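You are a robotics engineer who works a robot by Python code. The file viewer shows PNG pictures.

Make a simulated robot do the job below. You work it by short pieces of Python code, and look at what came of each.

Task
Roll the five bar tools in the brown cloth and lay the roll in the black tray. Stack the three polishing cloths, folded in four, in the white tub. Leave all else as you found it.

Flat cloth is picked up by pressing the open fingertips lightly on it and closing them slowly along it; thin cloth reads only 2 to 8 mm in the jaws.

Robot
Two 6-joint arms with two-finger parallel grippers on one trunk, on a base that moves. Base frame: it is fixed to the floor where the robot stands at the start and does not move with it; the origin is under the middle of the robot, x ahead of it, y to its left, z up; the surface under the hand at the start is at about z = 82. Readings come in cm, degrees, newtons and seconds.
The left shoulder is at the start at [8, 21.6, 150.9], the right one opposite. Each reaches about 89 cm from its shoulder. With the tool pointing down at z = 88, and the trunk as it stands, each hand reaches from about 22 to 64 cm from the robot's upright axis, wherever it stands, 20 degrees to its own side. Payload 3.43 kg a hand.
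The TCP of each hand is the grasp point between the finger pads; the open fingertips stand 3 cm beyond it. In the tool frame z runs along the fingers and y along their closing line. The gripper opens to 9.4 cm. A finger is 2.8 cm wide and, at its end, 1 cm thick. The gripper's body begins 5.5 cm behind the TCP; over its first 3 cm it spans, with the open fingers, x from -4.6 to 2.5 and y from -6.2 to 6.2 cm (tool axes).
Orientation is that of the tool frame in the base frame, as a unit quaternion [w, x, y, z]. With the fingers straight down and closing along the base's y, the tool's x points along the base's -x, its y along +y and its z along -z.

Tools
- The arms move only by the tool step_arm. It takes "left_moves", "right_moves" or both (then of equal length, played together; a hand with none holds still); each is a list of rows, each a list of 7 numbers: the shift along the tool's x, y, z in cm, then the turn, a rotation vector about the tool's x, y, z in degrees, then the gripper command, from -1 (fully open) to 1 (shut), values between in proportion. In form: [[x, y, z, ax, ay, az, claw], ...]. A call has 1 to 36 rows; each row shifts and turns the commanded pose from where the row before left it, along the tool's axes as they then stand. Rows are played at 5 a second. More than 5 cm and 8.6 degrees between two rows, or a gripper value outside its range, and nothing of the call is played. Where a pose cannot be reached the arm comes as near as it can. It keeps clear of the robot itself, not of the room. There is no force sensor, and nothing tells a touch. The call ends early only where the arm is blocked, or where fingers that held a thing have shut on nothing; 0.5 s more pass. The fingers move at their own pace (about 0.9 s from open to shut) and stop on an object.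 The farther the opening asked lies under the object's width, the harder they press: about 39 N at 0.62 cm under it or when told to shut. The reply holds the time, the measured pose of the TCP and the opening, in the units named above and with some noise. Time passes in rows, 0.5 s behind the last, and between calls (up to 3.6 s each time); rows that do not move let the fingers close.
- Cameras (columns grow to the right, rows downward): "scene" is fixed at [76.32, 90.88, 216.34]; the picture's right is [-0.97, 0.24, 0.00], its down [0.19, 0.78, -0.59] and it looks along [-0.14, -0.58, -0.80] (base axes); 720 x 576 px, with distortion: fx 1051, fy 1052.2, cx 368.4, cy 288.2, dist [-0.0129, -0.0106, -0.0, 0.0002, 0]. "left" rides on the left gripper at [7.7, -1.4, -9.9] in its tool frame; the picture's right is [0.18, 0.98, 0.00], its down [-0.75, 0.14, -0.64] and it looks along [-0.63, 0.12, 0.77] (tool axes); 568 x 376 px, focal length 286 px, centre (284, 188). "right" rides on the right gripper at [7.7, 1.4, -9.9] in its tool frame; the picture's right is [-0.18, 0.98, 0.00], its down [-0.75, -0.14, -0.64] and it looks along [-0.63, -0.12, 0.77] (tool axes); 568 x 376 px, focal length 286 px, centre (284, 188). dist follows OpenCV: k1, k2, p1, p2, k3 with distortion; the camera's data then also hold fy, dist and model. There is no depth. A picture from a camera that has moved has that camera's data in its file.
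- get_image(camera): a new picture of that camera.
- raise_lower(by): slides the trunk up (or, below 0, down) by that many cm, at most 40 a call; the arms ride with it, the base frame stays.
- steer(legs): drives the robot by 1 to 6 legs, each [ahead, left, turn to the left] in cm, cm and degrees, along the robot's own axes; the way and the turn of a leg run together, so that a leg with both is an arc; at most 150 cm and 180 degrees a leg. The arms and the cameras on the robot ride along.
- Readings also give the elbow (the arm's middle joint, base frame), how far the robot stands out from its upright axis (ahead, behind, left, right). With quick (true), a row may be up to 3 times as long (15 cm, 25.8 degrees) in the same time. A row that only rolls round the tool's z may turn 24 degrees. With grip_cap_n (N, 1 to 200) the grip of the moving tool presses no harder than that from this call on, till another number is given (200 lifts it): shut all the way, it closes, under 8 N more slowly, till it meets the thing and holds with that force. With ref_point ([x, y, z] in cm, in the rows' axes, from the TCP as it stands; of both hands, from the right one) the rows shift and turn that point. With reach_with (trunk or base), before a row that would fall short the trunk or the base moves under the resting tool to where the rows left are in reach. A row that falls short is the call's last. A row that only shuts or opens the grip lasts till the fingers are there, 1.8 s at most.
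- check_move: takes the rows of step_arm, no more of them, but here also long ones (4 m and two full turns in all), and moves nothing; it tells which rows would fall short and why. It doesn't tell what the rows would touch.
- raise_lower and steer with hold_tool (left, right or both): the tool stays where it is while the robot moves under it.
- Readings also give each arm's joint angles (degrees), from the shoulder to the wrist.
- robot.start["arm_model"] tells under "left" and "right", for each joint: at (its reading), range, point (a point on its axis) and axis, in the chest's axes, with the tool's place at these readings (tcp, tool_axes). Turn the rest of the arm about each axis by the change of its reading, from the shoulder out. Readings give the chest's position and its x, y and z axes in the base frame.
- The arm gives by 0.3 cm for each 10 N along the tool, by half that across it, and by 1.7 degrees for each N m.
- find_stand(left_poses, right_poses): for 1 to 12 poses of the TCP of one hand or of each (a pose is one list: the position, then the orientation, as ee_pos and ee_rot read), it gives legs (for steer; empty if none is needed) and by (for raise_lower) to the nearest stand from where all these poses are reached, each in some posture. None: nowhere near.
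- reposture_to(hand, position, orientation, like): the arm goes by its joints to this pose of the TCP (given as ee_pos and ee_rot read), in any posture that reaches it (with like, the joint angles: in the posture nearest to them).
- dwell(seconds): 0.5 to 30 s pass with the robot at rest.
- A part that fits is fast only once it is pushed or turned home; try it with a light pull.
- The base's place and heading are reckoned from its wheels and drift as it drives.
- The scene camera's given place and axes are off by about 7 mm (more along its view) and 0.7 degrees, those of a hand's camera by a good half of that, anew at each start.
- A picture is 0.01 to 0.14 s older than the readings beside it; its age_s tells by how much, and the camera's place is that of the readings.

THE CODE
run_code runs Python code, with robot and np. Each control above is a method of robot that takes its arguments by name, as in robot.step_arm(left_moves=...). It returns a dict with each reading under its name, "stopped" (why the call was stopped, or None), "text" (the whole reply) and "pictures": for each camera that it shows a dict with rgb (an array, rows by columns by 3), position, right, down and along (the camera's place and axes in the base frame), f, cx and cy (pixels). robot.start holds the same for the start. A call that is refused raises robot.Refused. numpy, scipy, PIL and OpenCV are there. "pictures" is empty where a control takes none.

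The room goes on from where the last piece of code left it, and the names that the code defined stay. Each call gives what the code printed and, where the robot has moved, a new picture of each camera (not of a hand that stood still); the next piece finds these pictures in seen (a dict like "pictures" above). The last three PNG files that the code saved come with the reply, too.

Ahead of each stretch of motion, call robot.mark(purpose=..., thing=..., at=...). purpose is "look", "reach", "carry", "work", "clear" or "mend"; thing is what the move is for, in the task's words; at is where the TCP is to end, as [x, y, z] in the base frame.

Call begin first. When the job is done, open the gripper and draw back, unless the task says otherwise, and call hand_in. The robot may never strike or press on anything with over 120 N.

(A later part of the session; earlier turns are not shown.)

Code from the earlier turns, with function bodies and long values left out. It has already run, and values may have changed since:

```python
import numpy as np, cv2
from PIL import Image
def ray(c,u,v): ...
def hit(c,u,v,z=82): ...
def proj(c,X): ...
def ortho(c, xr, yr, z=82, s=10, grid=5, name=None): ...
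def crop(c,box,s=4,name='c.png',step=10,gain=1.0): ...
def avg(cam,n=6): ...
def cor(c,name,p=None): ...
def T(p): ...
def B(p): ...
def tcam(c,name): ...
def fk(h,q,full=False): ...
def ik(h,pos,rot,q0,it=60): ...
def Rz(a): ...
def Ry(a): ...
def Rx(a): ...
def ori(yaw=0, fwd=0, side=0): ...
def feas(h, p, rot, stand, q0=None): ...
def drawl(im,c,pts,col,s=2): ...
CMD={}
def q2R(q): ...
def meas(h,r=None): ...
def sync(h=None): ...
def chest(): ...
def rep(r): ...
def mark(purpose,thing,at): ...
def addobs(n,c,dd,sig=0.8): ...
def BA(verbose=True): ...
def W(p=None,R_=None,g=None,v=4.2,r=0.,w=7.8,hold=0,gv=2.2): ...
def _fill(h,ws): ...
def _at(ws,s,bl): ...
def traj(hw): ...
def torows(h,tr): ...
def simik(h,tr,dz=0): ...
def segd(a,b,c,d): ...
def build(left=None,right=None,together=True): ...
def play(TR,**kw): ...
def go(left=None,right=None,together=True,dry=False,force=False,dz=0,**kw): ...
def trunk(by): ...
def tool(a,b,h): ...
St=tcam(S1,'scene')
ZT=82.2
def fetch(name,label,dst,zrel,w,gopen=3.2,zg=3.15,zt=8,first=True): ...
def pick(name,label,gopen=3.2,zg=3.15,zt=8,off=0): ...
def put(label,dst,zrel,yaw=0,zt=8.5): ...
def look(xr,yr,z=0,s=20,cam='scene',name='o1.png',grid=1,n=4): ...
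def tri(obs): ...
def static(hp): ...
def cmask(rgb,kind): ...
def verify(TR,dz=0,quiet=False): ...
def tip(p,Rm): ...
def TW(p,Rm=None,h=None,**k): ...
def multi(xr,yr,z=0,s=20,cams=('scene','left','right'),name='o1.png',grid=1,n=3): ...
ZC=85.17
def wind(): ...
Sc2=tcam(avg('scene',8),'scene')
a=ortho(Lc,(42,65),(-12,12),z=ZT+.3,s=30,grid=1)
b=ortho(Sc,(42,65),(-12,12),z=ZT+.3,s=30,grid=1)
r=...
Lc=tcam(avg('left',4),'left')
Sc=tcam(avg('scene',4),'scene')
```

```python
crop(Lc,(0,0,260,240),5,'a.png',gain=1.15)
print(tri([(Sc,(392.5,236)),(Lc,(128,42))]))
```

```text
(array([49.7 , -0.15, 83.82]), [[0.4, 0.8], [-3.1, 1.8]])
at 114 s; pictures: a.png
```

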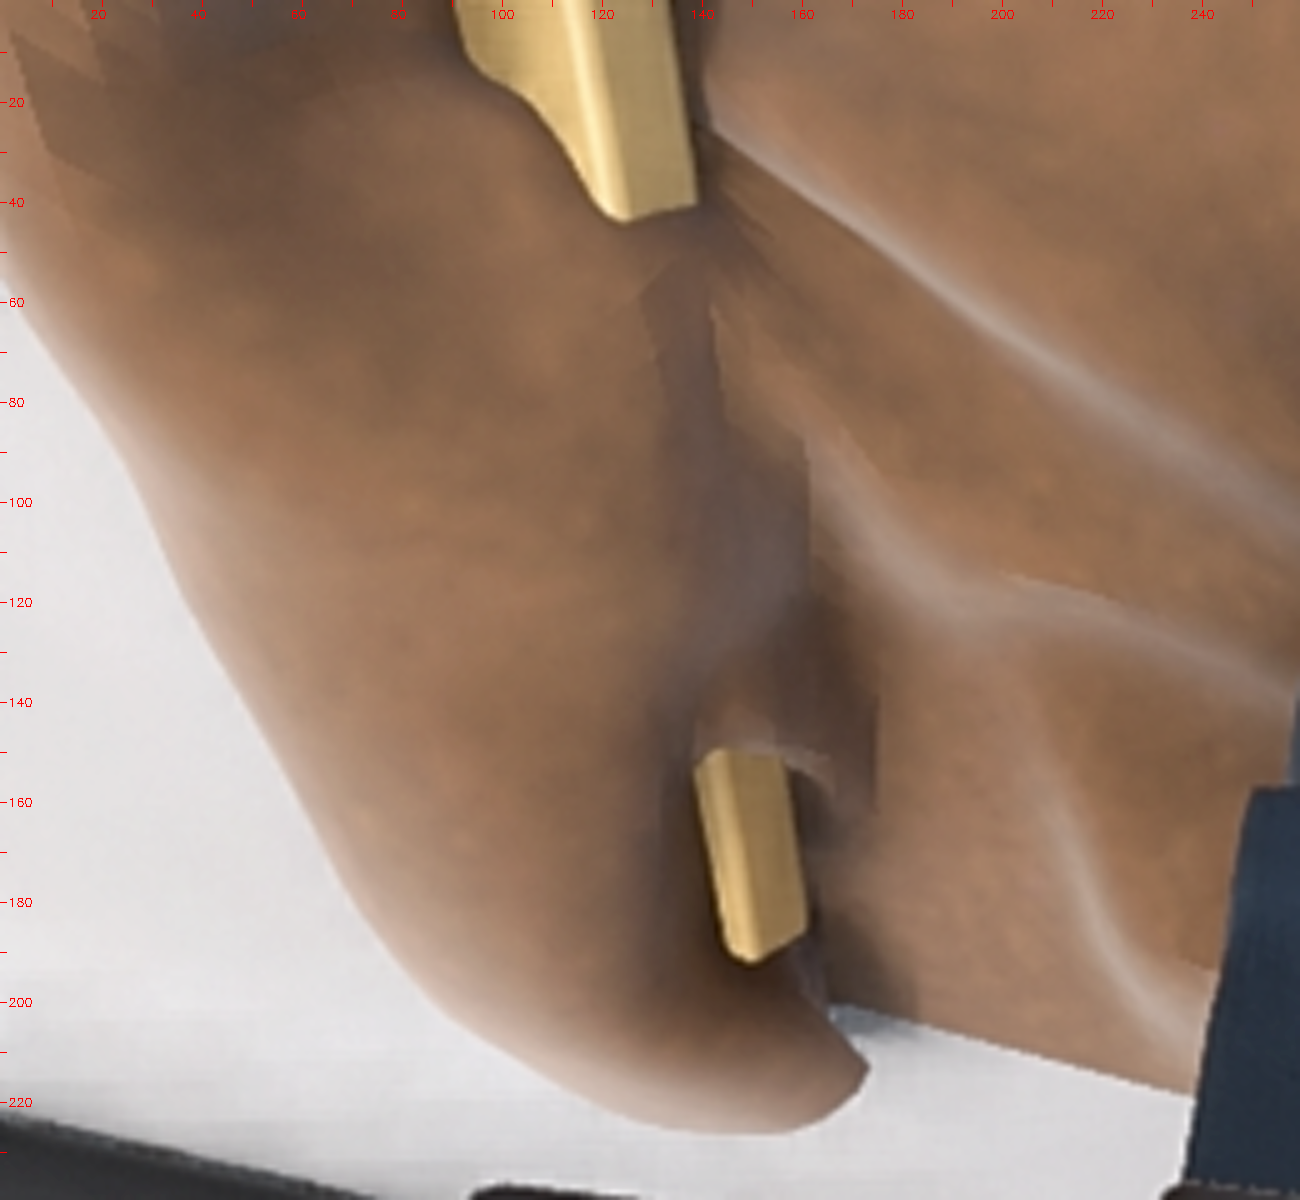

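```python
print('tip top',tri([(Sc,(392.5,236)),(Lc,(124,44))]))
for z in(1.6,2.0,2.3):
    print(z,'top outer edge',hit(Lc,123,42,ZT+z),hit(Lc,113,0,ZT+z),hit(Lc,149,191,ZT+z),hit(Lc,143,150,ZT+z),' scene',hit(St,393,236.3,ZT+z),hit(St,406,237,ZT+z))
for z in(.8,1.2,1.5): print(z,'bottom outer edge',hit(Lc,138.5,40,ZT+z),hit(Lc,134,0,ZT+z),hit(Lc,161,184,ZT+z),' scene',hit(St,393,239.3,ZT+z),hit(St,406,240.3,ZT+z))
```

```text
tip top (array([49.75, -0.25, 83.82]), [[0.1, 0.3], [-1.2, 0.6]])
1.6 top outer edge [49.64 -0.23 83.8 ] [48.09 -0.38 83.8 ] [58.42 -0.06 83.8 ] [55.3  -0.05 83.8 ]  scene [49.7  -0.28 83.8 ] [47.55 -0.32 83.8 ]
2.0 top outer edge [49.5   0.02 84.2 ] [47.99 -0.12 84.2 ] [58.01  0.19 84.2 ] [54.98  0.2  84.2 ]  scene [49.67  0.06 84.2 ] [47.52  0.02 84.2 ]
2.3 top outer edge [49.4   0.22 84.5 ] [47.93  0.08 84.5 ] [57.69  0.38 84.5 ] [54.74  0.39 84.5 ]  scene [49.65  0.31 84.5 ] [47.51  0.27 84.5 ]
0.8 bottom outer edge [49.67  0.03 83.  ] [48.07  0.05 83.  ] [58.35  0.34 83.  ]  scene [49.7  -0.31 83.  ] [47.54 -0.28 83.  ]
1.2 bottom outer edge [49.53  0.26 83.4 ] [47.99  0.28 83.4 ] [57.96  0.56 83.4 ]  scene [49.67  0.03 83.4 ] [47.51  0.06 83.4 ]
1.5 bottom outer edge [49.43  0.44 83.7 ] [47.92  0.46 83.7 ] [57.67  0.73 83.7 ]  scene [49.65  0.28 83.7 ] [47.5   0.31 83.7 ]
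at 114 s; pictures: none, as the robot has not moved
```

```python
def tipof(h): p,Rm=CMD[h]; return p+3*Rm[:,2]
tl=tipof('left'); print(tl)
a=ori(0,0,-40); b=ori(90,0,12)
edge=np.array([48.6,0.55,ZT+.8]); tr_=edge-1.4*b[:,0]
L=[TW(tl+[0,0,0],ori(0,0,-25),r=1),TW(tl+[0,0,-.2],a,r=1),TW(tl+[0,0,-.2],a),]
Rr=[TW((46,-14,ZT+10),ori(55,0,6),g=0,r=4),TW(tr_+[0,0,5.5],b,r=1.5),TW(tr_,b,v=1.3)]
TR=go(L,Rr,dry=True)
def chk(TR):
    n=len(next(iter(TR.values())))
    print(robot.check_move(**{h+'_moves':torows(h,t[:36]) for h,t in TR.items()})['text'])
chk(TR)
```

```text
[53.3   7.58 83.6 ]
left rows 17 ik miss 0.01cm 0.0deg @0 max dq 3 j6 min -96 j4 min 65 elbow zmin 109 body low 3.7 qend [21, 16, 0, 65, 37, -96, -22]
right rows 17 ik miss 0.01cm 0.0deg @16 max dq 7 j6 min -113 j4 min 62 elbow zmin 107 body low 8.9 qend [-42, 24, 0, 62, 9, -78, -49]
arm-arm clearance 4.2 @16
every row is in reach
at 114 s; pictures: scene
```

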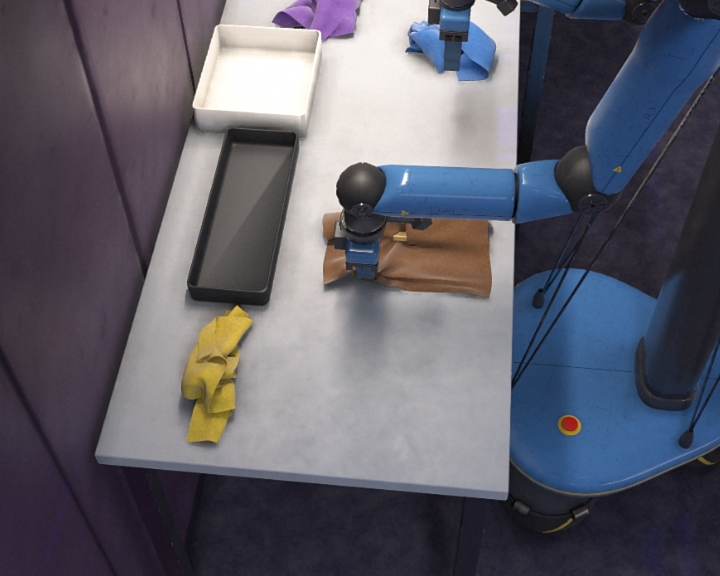

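```python
mark('mend','bar tool (forked pick)',tip(tr_,b))
r=play(TR,grip_cap_n=200)
C={k:tcam(avg(k,3),k) for k in('left','right')}
crop(C['left'],(100,0,380,240),4,'a.png',gain=1.2); crop(C['right'],(150,0,430,240),4,'b.png',gain=1.2)
```

```text
t=117.5 stopped=None chest=143.8
 left [53.3   9.62 85.64] z[ 0.01 -0.64 -0.76] gap 0.18 err [-0.    0.11 -0.06] 0.4deg q[21, 16, 0, 66, 37, -96, -22]
 right [48.65  1.43 86.21] z[-0.    0.21 -0.98] gap 0.00 err [ 0.05  0.13 -0.02] 0.2deg q[-42, 24, 0, 61, 9, -78, -49]
at 118 s; pictures: scene, right, left, a.png, b.png
```

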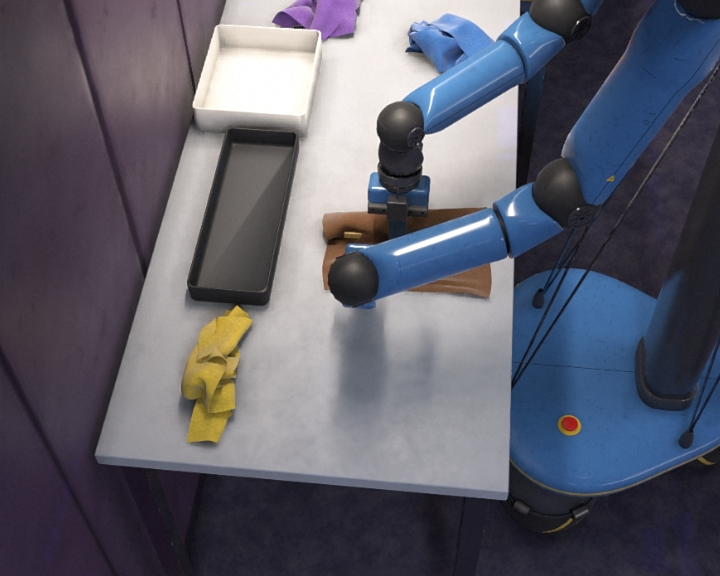

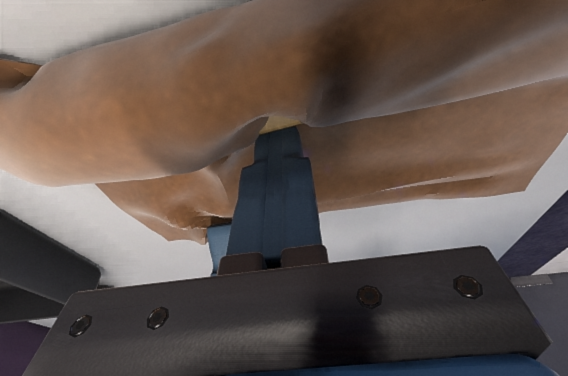

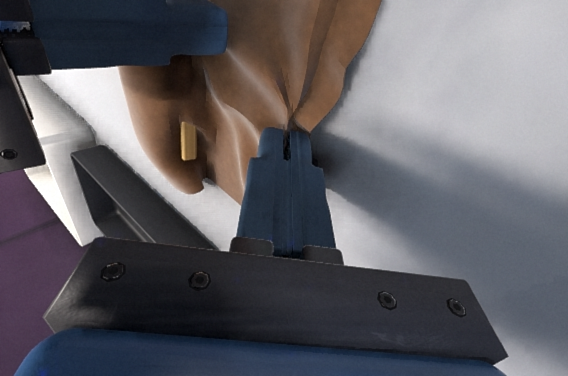

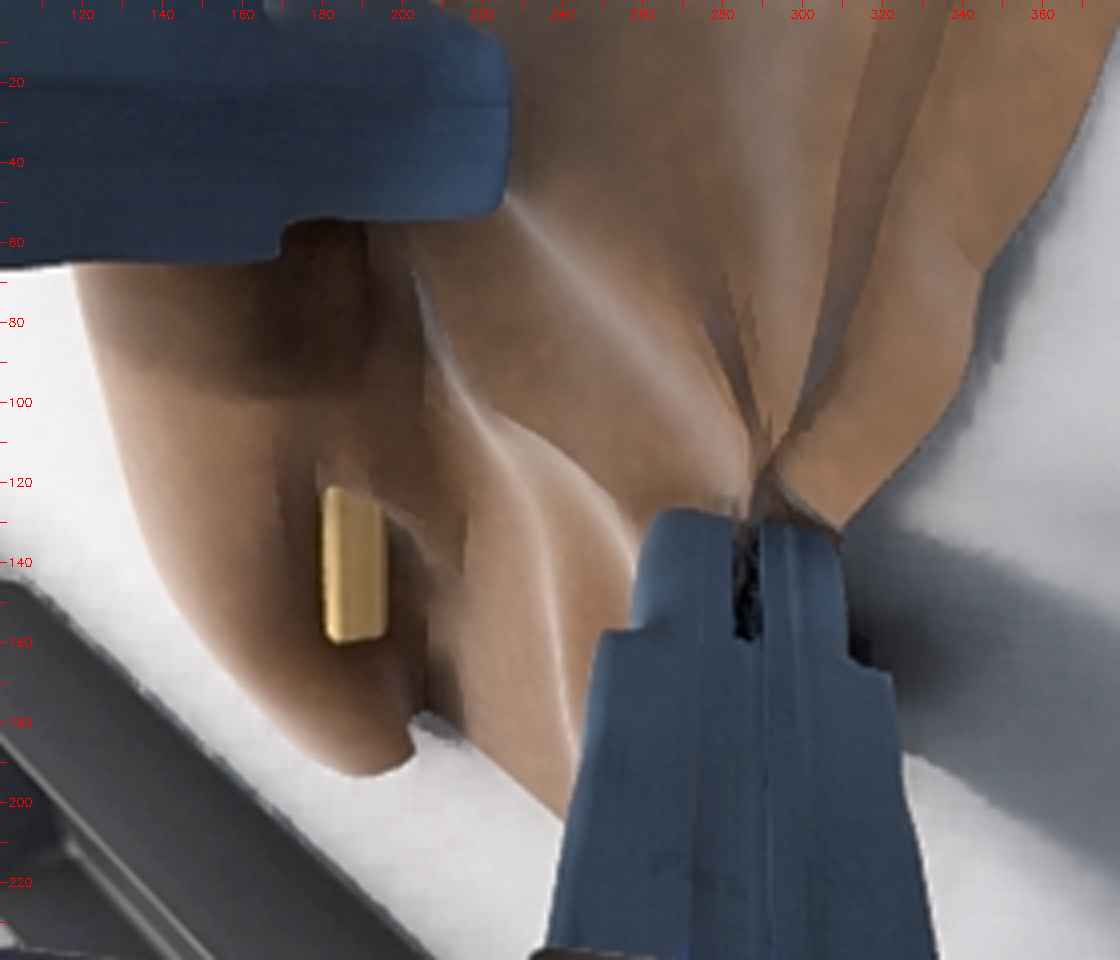

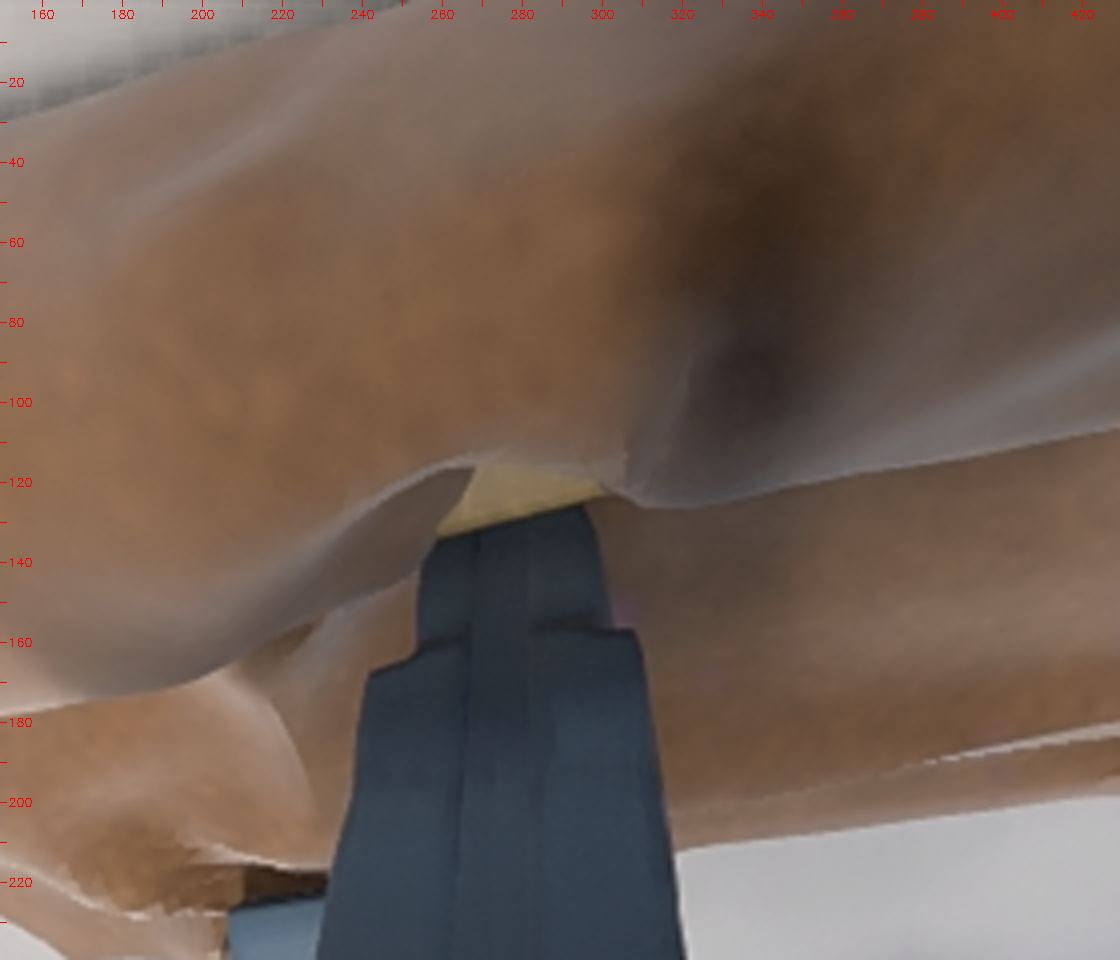

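```python
mark('mend','brown cloth',CMD['left'][0]+[.3,2.5,0])
r=go(left=[W(CMD['left'][0]+[.3,2.5,0],v=.6)])
C={k:tcam(avg(k,2),k) for k in('left','right')}
crop(C['left'],(80,0,360,240),4,'a.png',gain=1.2); crop(C['right'],(150,0,430,240),4,'b.png',gain=1.2)
```

```text
t=119.1 stopped=None chest=143.8
 left [53.57 12.06 85.56] z[ 0.01 -0.65 -0.76] gap 0.18 err [-0.03  0.05 -0.14] 0.4deg q[24, 18, 0, 62, 37, -97, -25]
 right [48.66  1.54 86.3 ] z[-0.    0.21 -0.98] gap 0.00 err [0.06 0.24 0.07] 0.2deg q[-42, 24, 0, 61, 9, -78, -49]
at 120 s; pictures: scene, left, a.png, b.png
```

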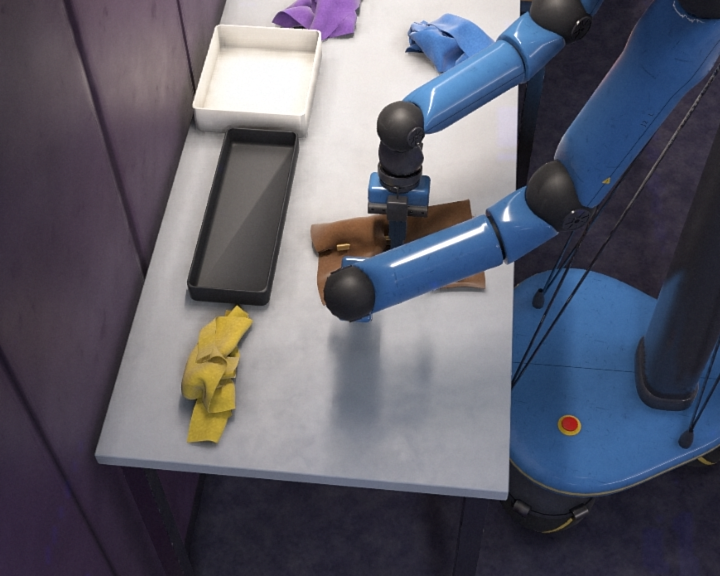

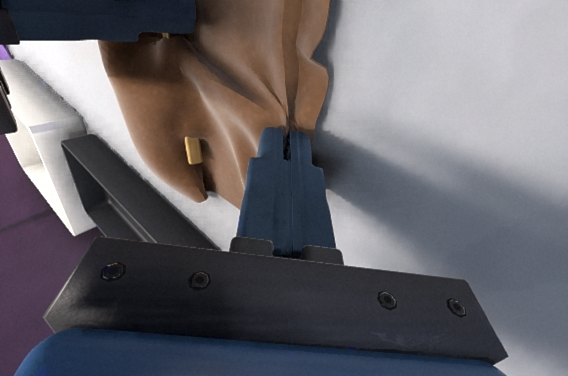

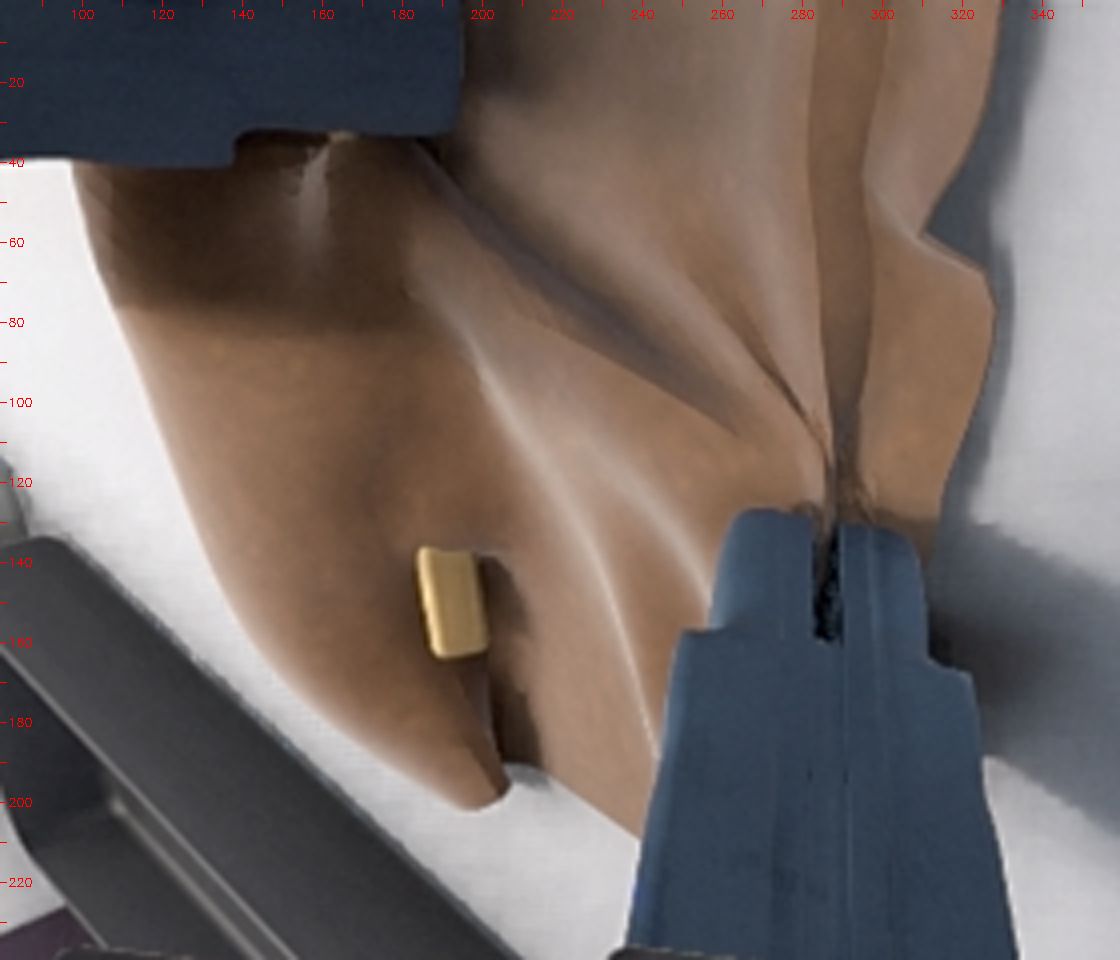

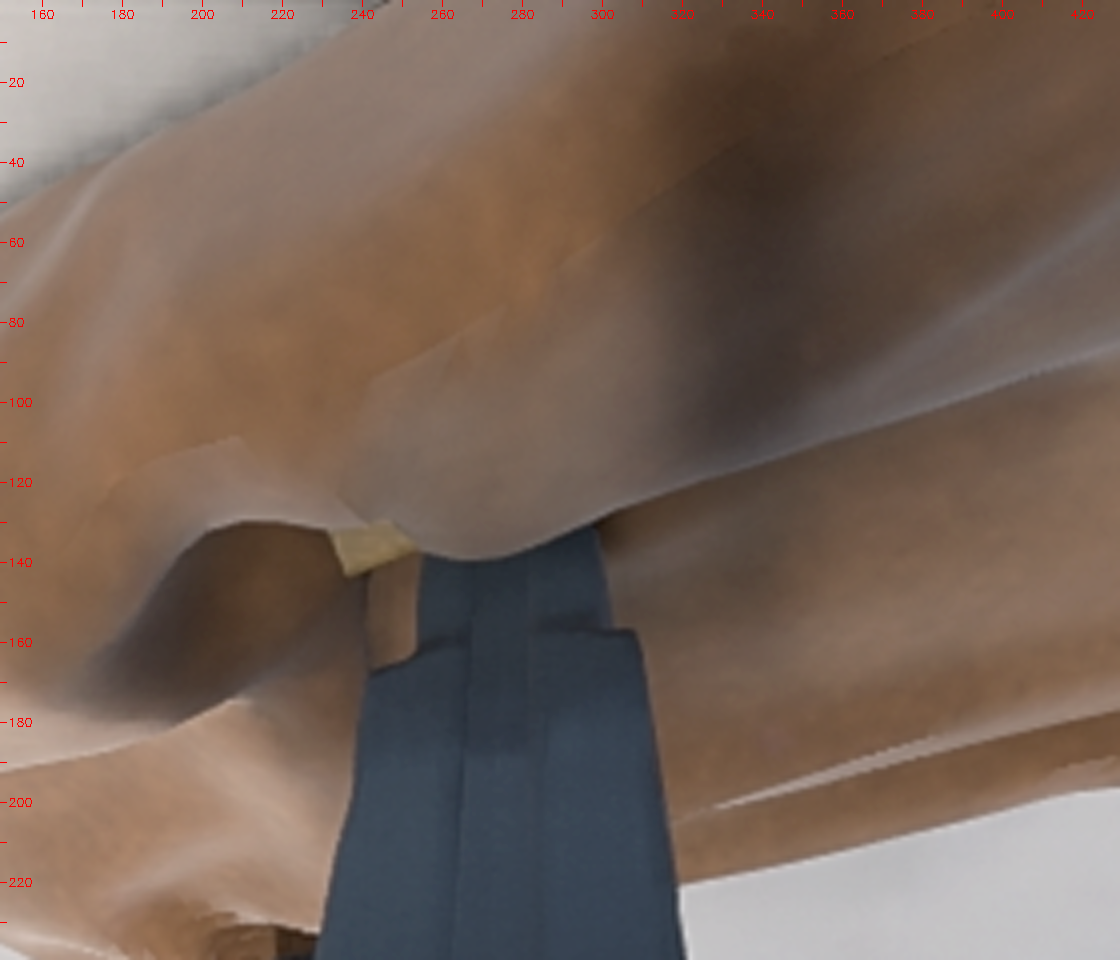

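```python
Sc=tcam(avg('scene',6),'scene'); crop(Sc,(300,185,500,300),7,'a.png',gain=1.25)
Rc=tcam(avg('right',3),'right'); crop(Rc,(0,0,568,280),2,'b.png',gain=1.25,step=20)
```

```text
at 127 s; pictures: a.png, b.png
```

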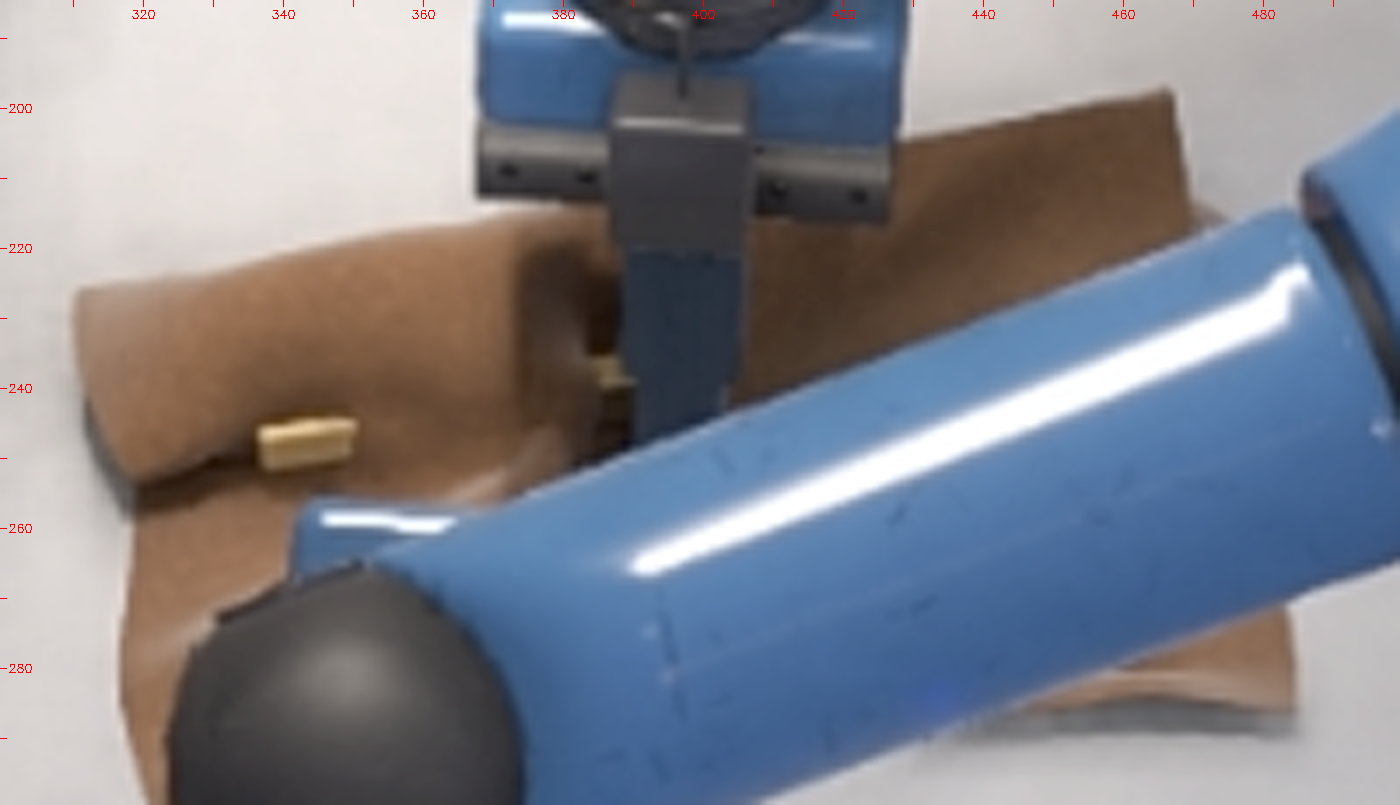

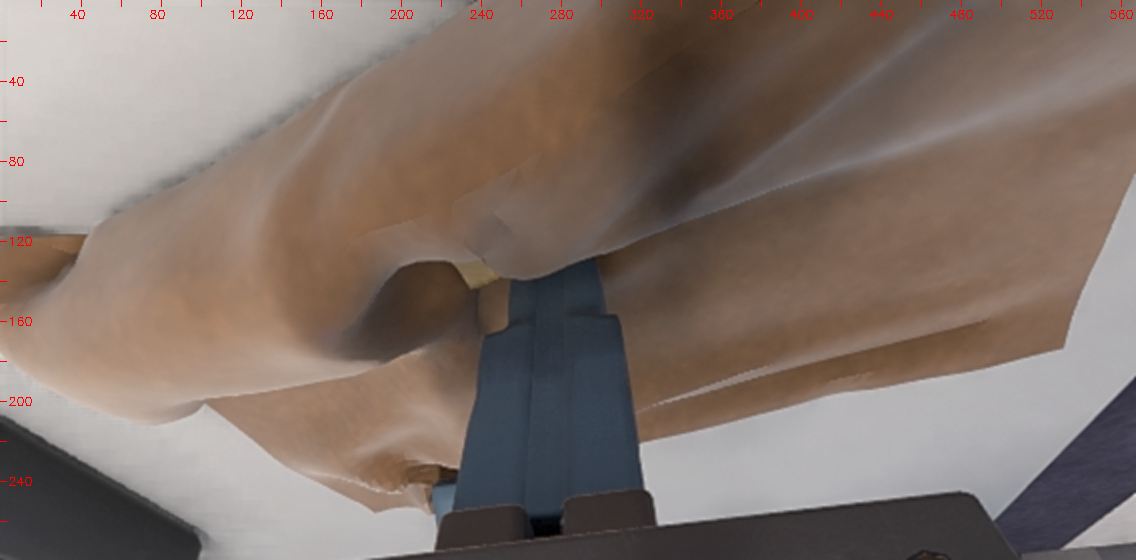

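```python
r=go(left=[W(CMD['left'][0]+[-.1,1.2,0],v=.4)])
C={k:tcam(avg(k,2),k) for k in('left','right','scene')}
crop(C['left'],(80,0,360,240),3,'a.png',gain=1.2); crop(C['right'],(150,0,430,240),3,'b.png',gain=1.2); crop(C['scene'],(300,185,500,300),6,'c.png',gain=1.25)
```

```text
t=131.7 stopped=None chest=143.8
 left [53.48 13.2  85.58] z[ 0.01 -0.65 -0.76] gap 0.18 err [-0.02 -0.01 -0.12] 0.4deg q[26, 19, 0, 61, 36, -97, -26]
 right [48.63  1.5  86.29] z[-0.    0.21 -0.98] gap 0.00 err [0.03 0.21 0.06] 0.2deg q[-42, 24, 0, 61, 9, -78, -49]
at 133 s; pictures: scene, left, a.png, b.png, c.png
```

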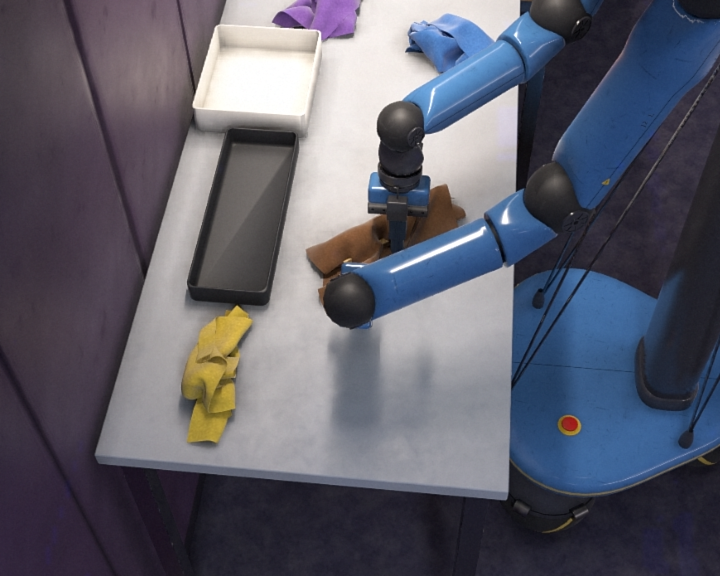

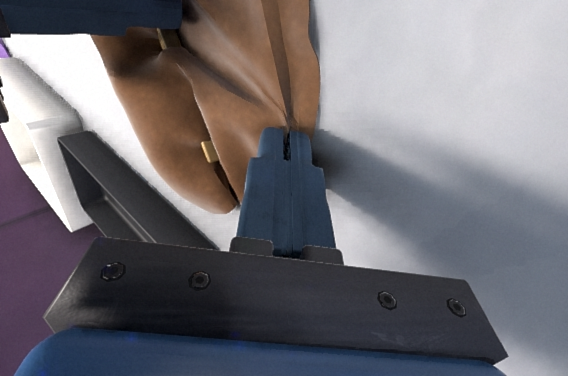

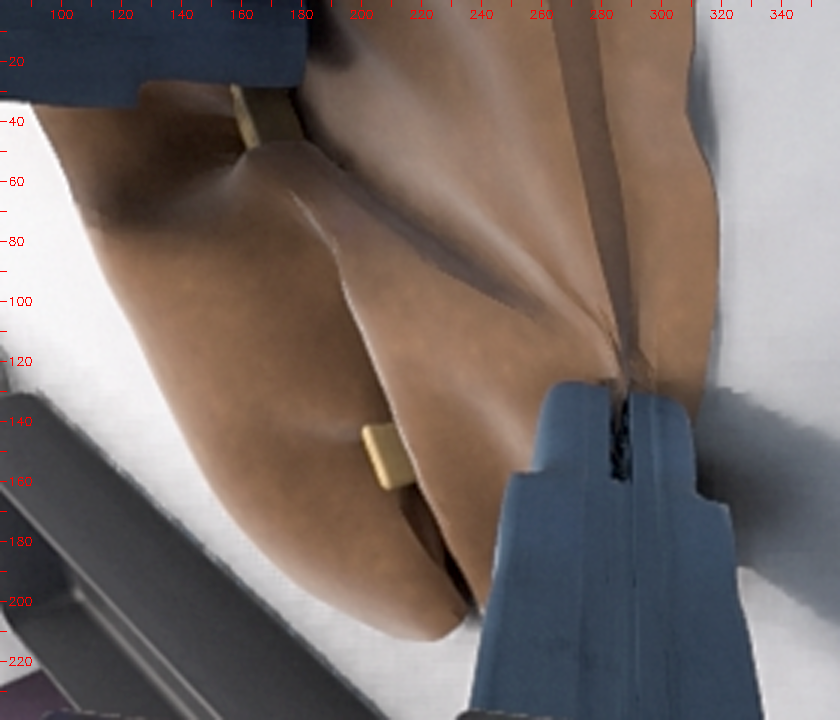

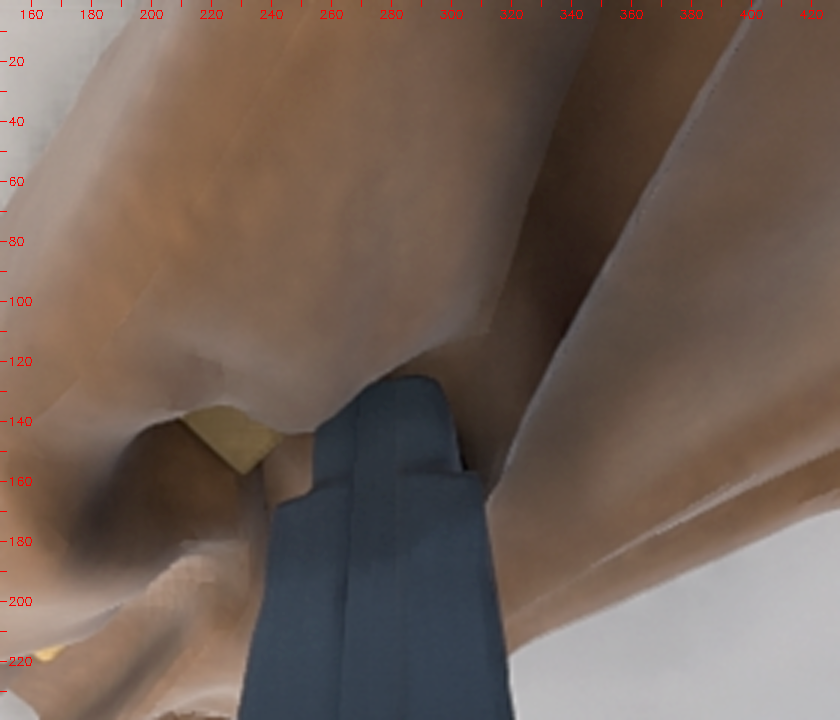

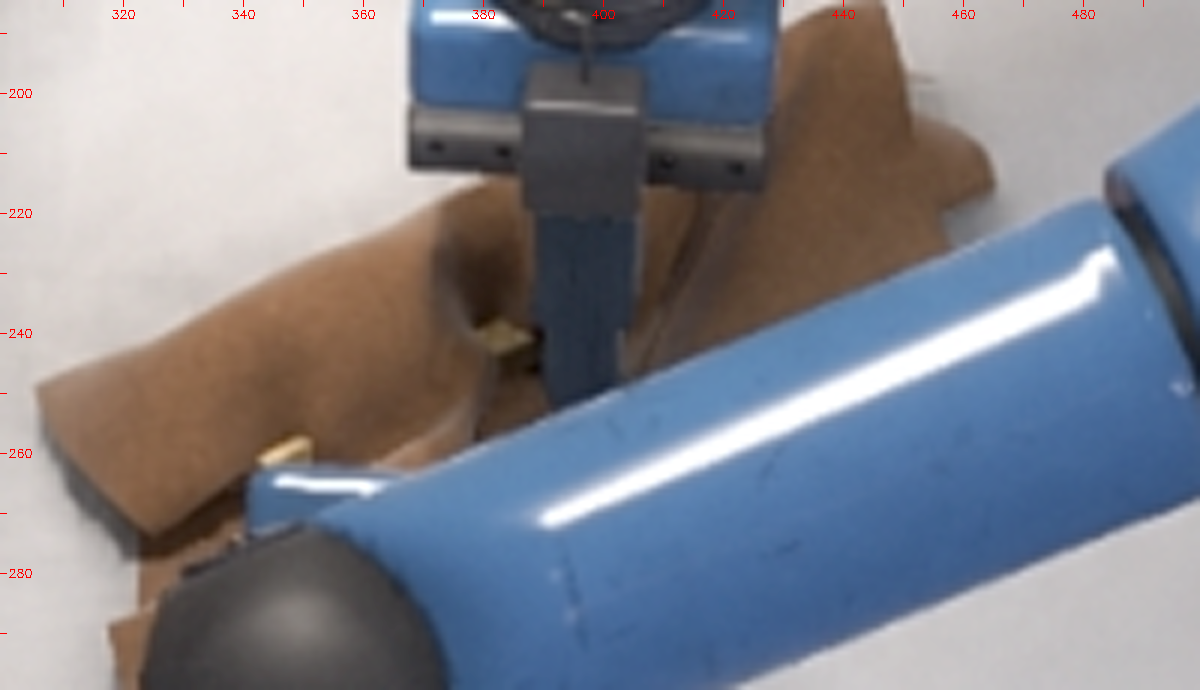

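```python
tl=tipof('left'); piv=np.array([49.3,1.2,tl[2]]); rr=tl-piv; print(tl,np.linalg.norm(rr))
R0=CMD['left'][1]
L=[]
for k,ang in enumerate((14,28,42,56)):
    f=(k+1)/4
    L.append(TW(piv+Rz(ang)@rr*(1-.035*min(1,2*f))+[0,0,.2*f],ori(35*f,8*f,-40+10*f),v=1.6,r=1.2 if k<3 else 0))
mark('mend','roll of bar tools',L[-1]['p'])
go(left=L,dry=True); r=go(left=L)
```

```text
[53.5  11.28 83.4 ] 10.922289915937654
left rows 8 ik miss 0.00cm 0.0deg @1 max dq 6 j6 min -99 j4 min 64 elbow zmin 107 body low 3.8 qend [28, -6, 0, 96, 30, -96, 11]
arm-arm clearance 5.7 @7
t=136.0 stopped=None chest=143.8
 left [43.14 11.58 86.15] z[ 0.14 -0.5  -0.86] gap 0.18 err [ 0.05  0.09 -0.02] 0.3deg q[28, -6, 0, 96, 31, -96, 11]
 right [48.54  1.44 86.25] z[-0.    0.21 -0.98] gap 0.00 err [-0.06  0.15  0.02] 0.3deg q[-42, 24, 0, 61, 9, -78, -49]
at 136 s; pictures: scene, left
```

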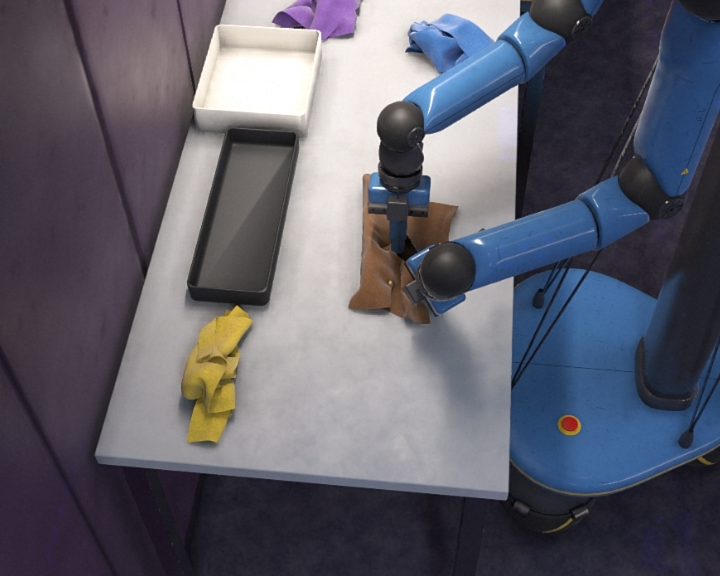

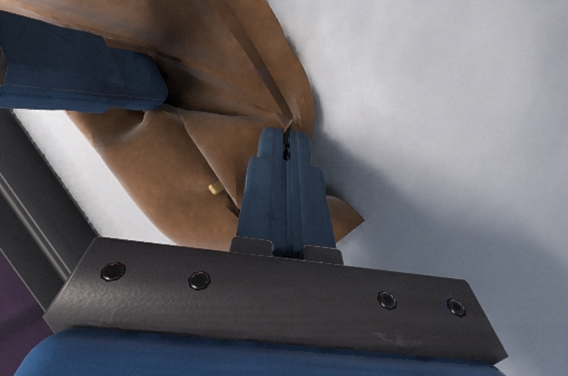

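```python
mark('mend','bar tool (forked pick)',(51.5,-19,ZT+6))
p=CMD['right'][0]
r=go(right=[W(p+[-.5,0,.3],v=1,r=.3),W(p+[-.5,-1,6.5],v=2.5,r=2),W((51.5,-16,ZT+10),ori(90,0,25),g=3,r=3),W((51.5,-19,ZT+6),ori(90,0,35),g=4,v=3)])
C={k:tcam(avg(k,4),k) for k in('left','right','scene')}
crop(C['left'],(60,40,340,260),4,'a.png',gain=1.2); crop(C['right'],(150,60,430,260),4,'b.png',gain=1.4); crop(C['scene'],(320,150,480,330),5,'c.png',gain=1.25)
```

```text
t=138.9 stopped=None chest=143.8
 left [43.13 11.6  86.09] z[ 0.14 -0.5  -0.86] gap 0.18 err [ 0.05  0.11 -0.08] 0.3deg q[28, -6, 0, 96, 31, -96, 11]
 right [ 51.55 -18.9   88.16] z[-0.    0.57 -0.82] gap 3.98 err [ 0.05  0.1  -0.04] 0.3deg q[-8, 7, 0, 83, 35, -86, -83]
at 139 s; pictures: scene, right, a.png, b.png, c.png
```

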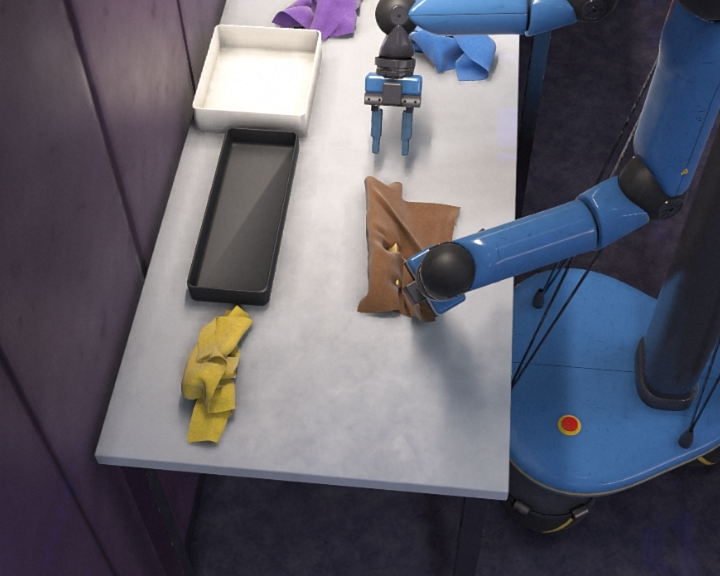

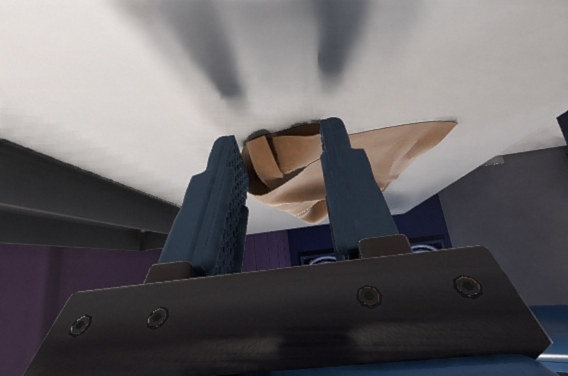

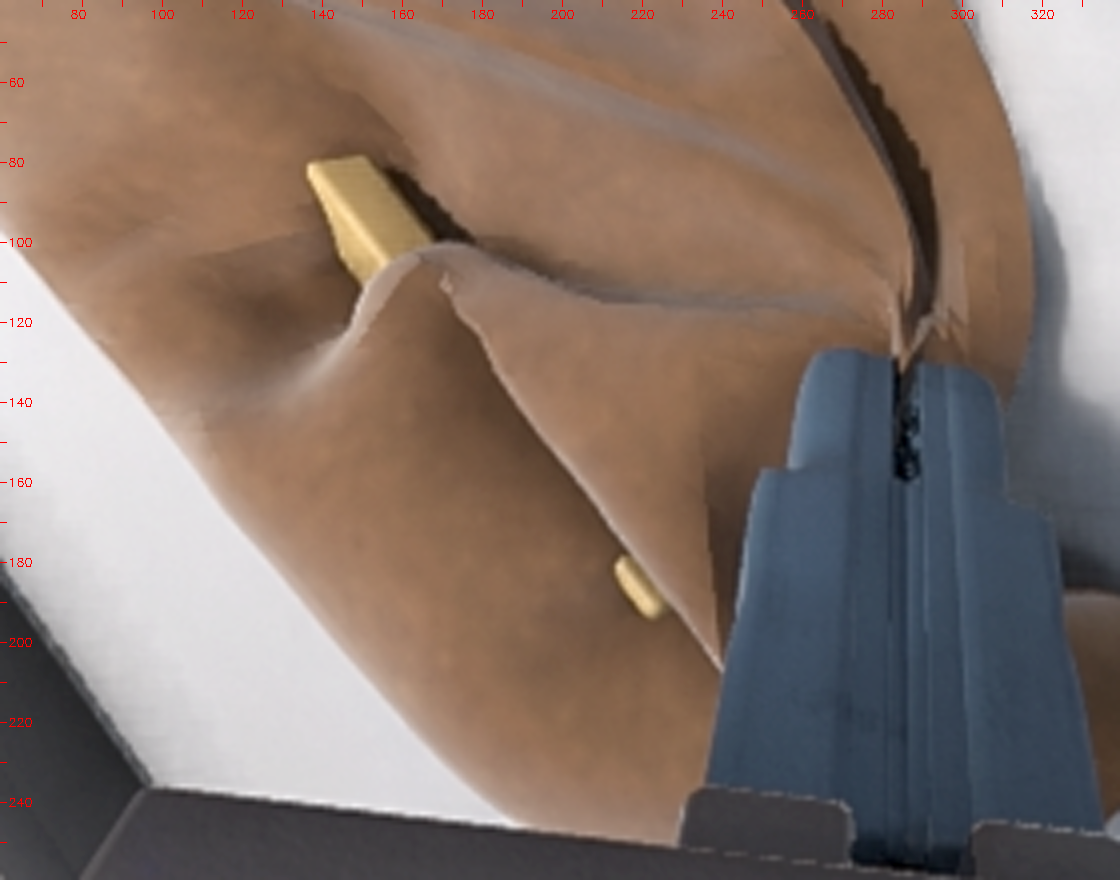

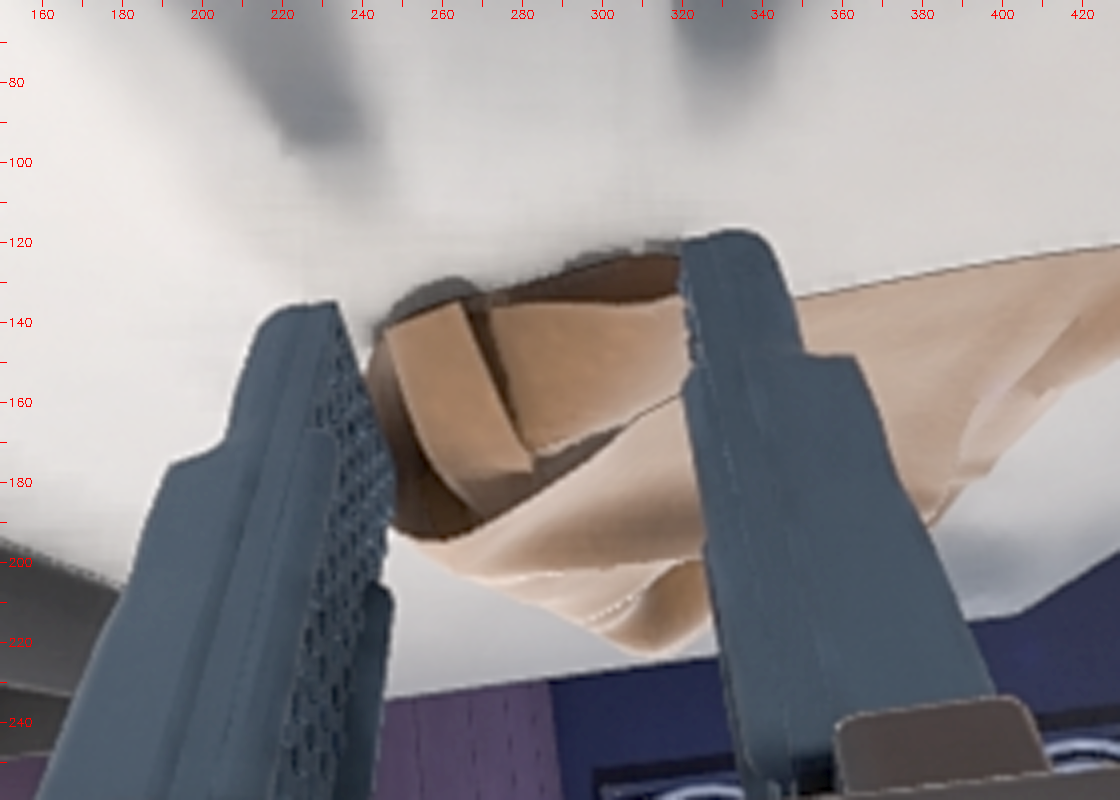

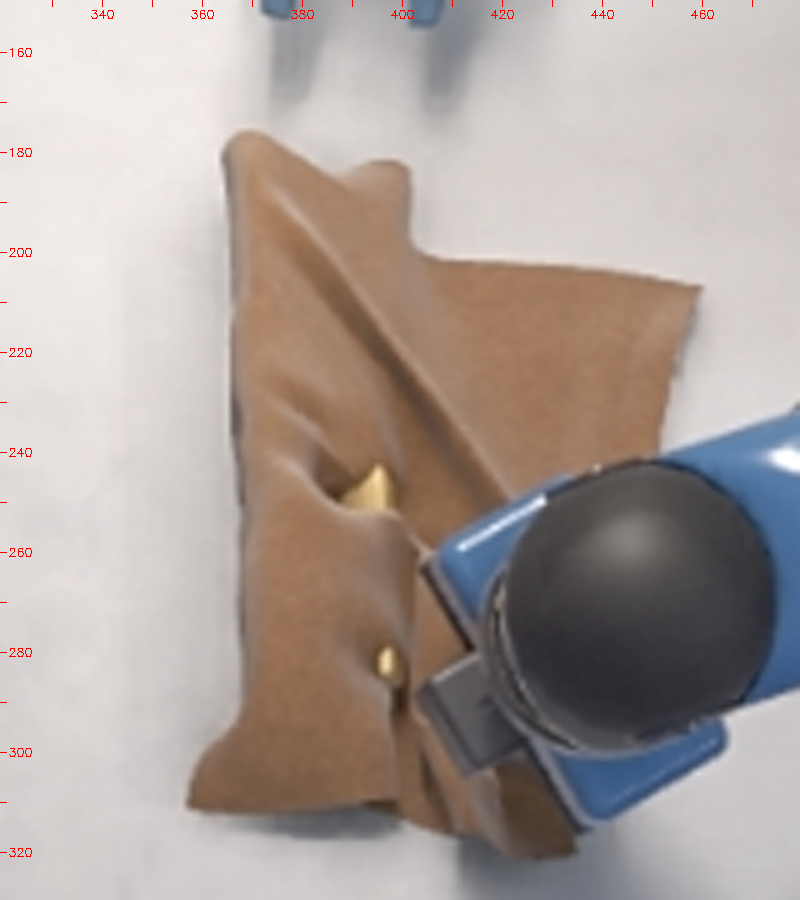

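```python
ims=[ortho(C[k],(34,62),(-18,18),z=ZT+.3,s=22,grid=1) for k in('scene','left')]
Image.fromarray(np.concatenate(ims,1)).save('o1.png')
print('corner',tri([(C['scene'],(459.5,207)),(C['right'],(456.5,122))]))
print('tine',tri([(C['scene'],(397.5,285)),(C['left'],(222,192))]))
print('bare near end',tri([(C['scene'],(396,243)),(C['left'],(137,81))]))
Image.fromarray(cv2.resize(np.clip(255*(C['right']['rgb'][100:240,220:480]/255.)**(1/1.3),0,255).astype(np.uint8)[::-1,::-1],None,fx=5,fy=5,interpolation=cv2.INTER_CUBIC)).save('a.png')
```

```text
corner (array([38.99, -8.85, 82.57]), [[0.5, -0.2], [-1.5, 0.0]])
tine (array([48.11, 10.02, 84.26]), [[-0.2, -0.4], [1.2, 0.2]])
bare near end (array([49.05,  1.43, 84.11]), [[-0.0, 0.3], [-0.8, -0.5]])
at 139 s; pictures: o1.png, a.png
```

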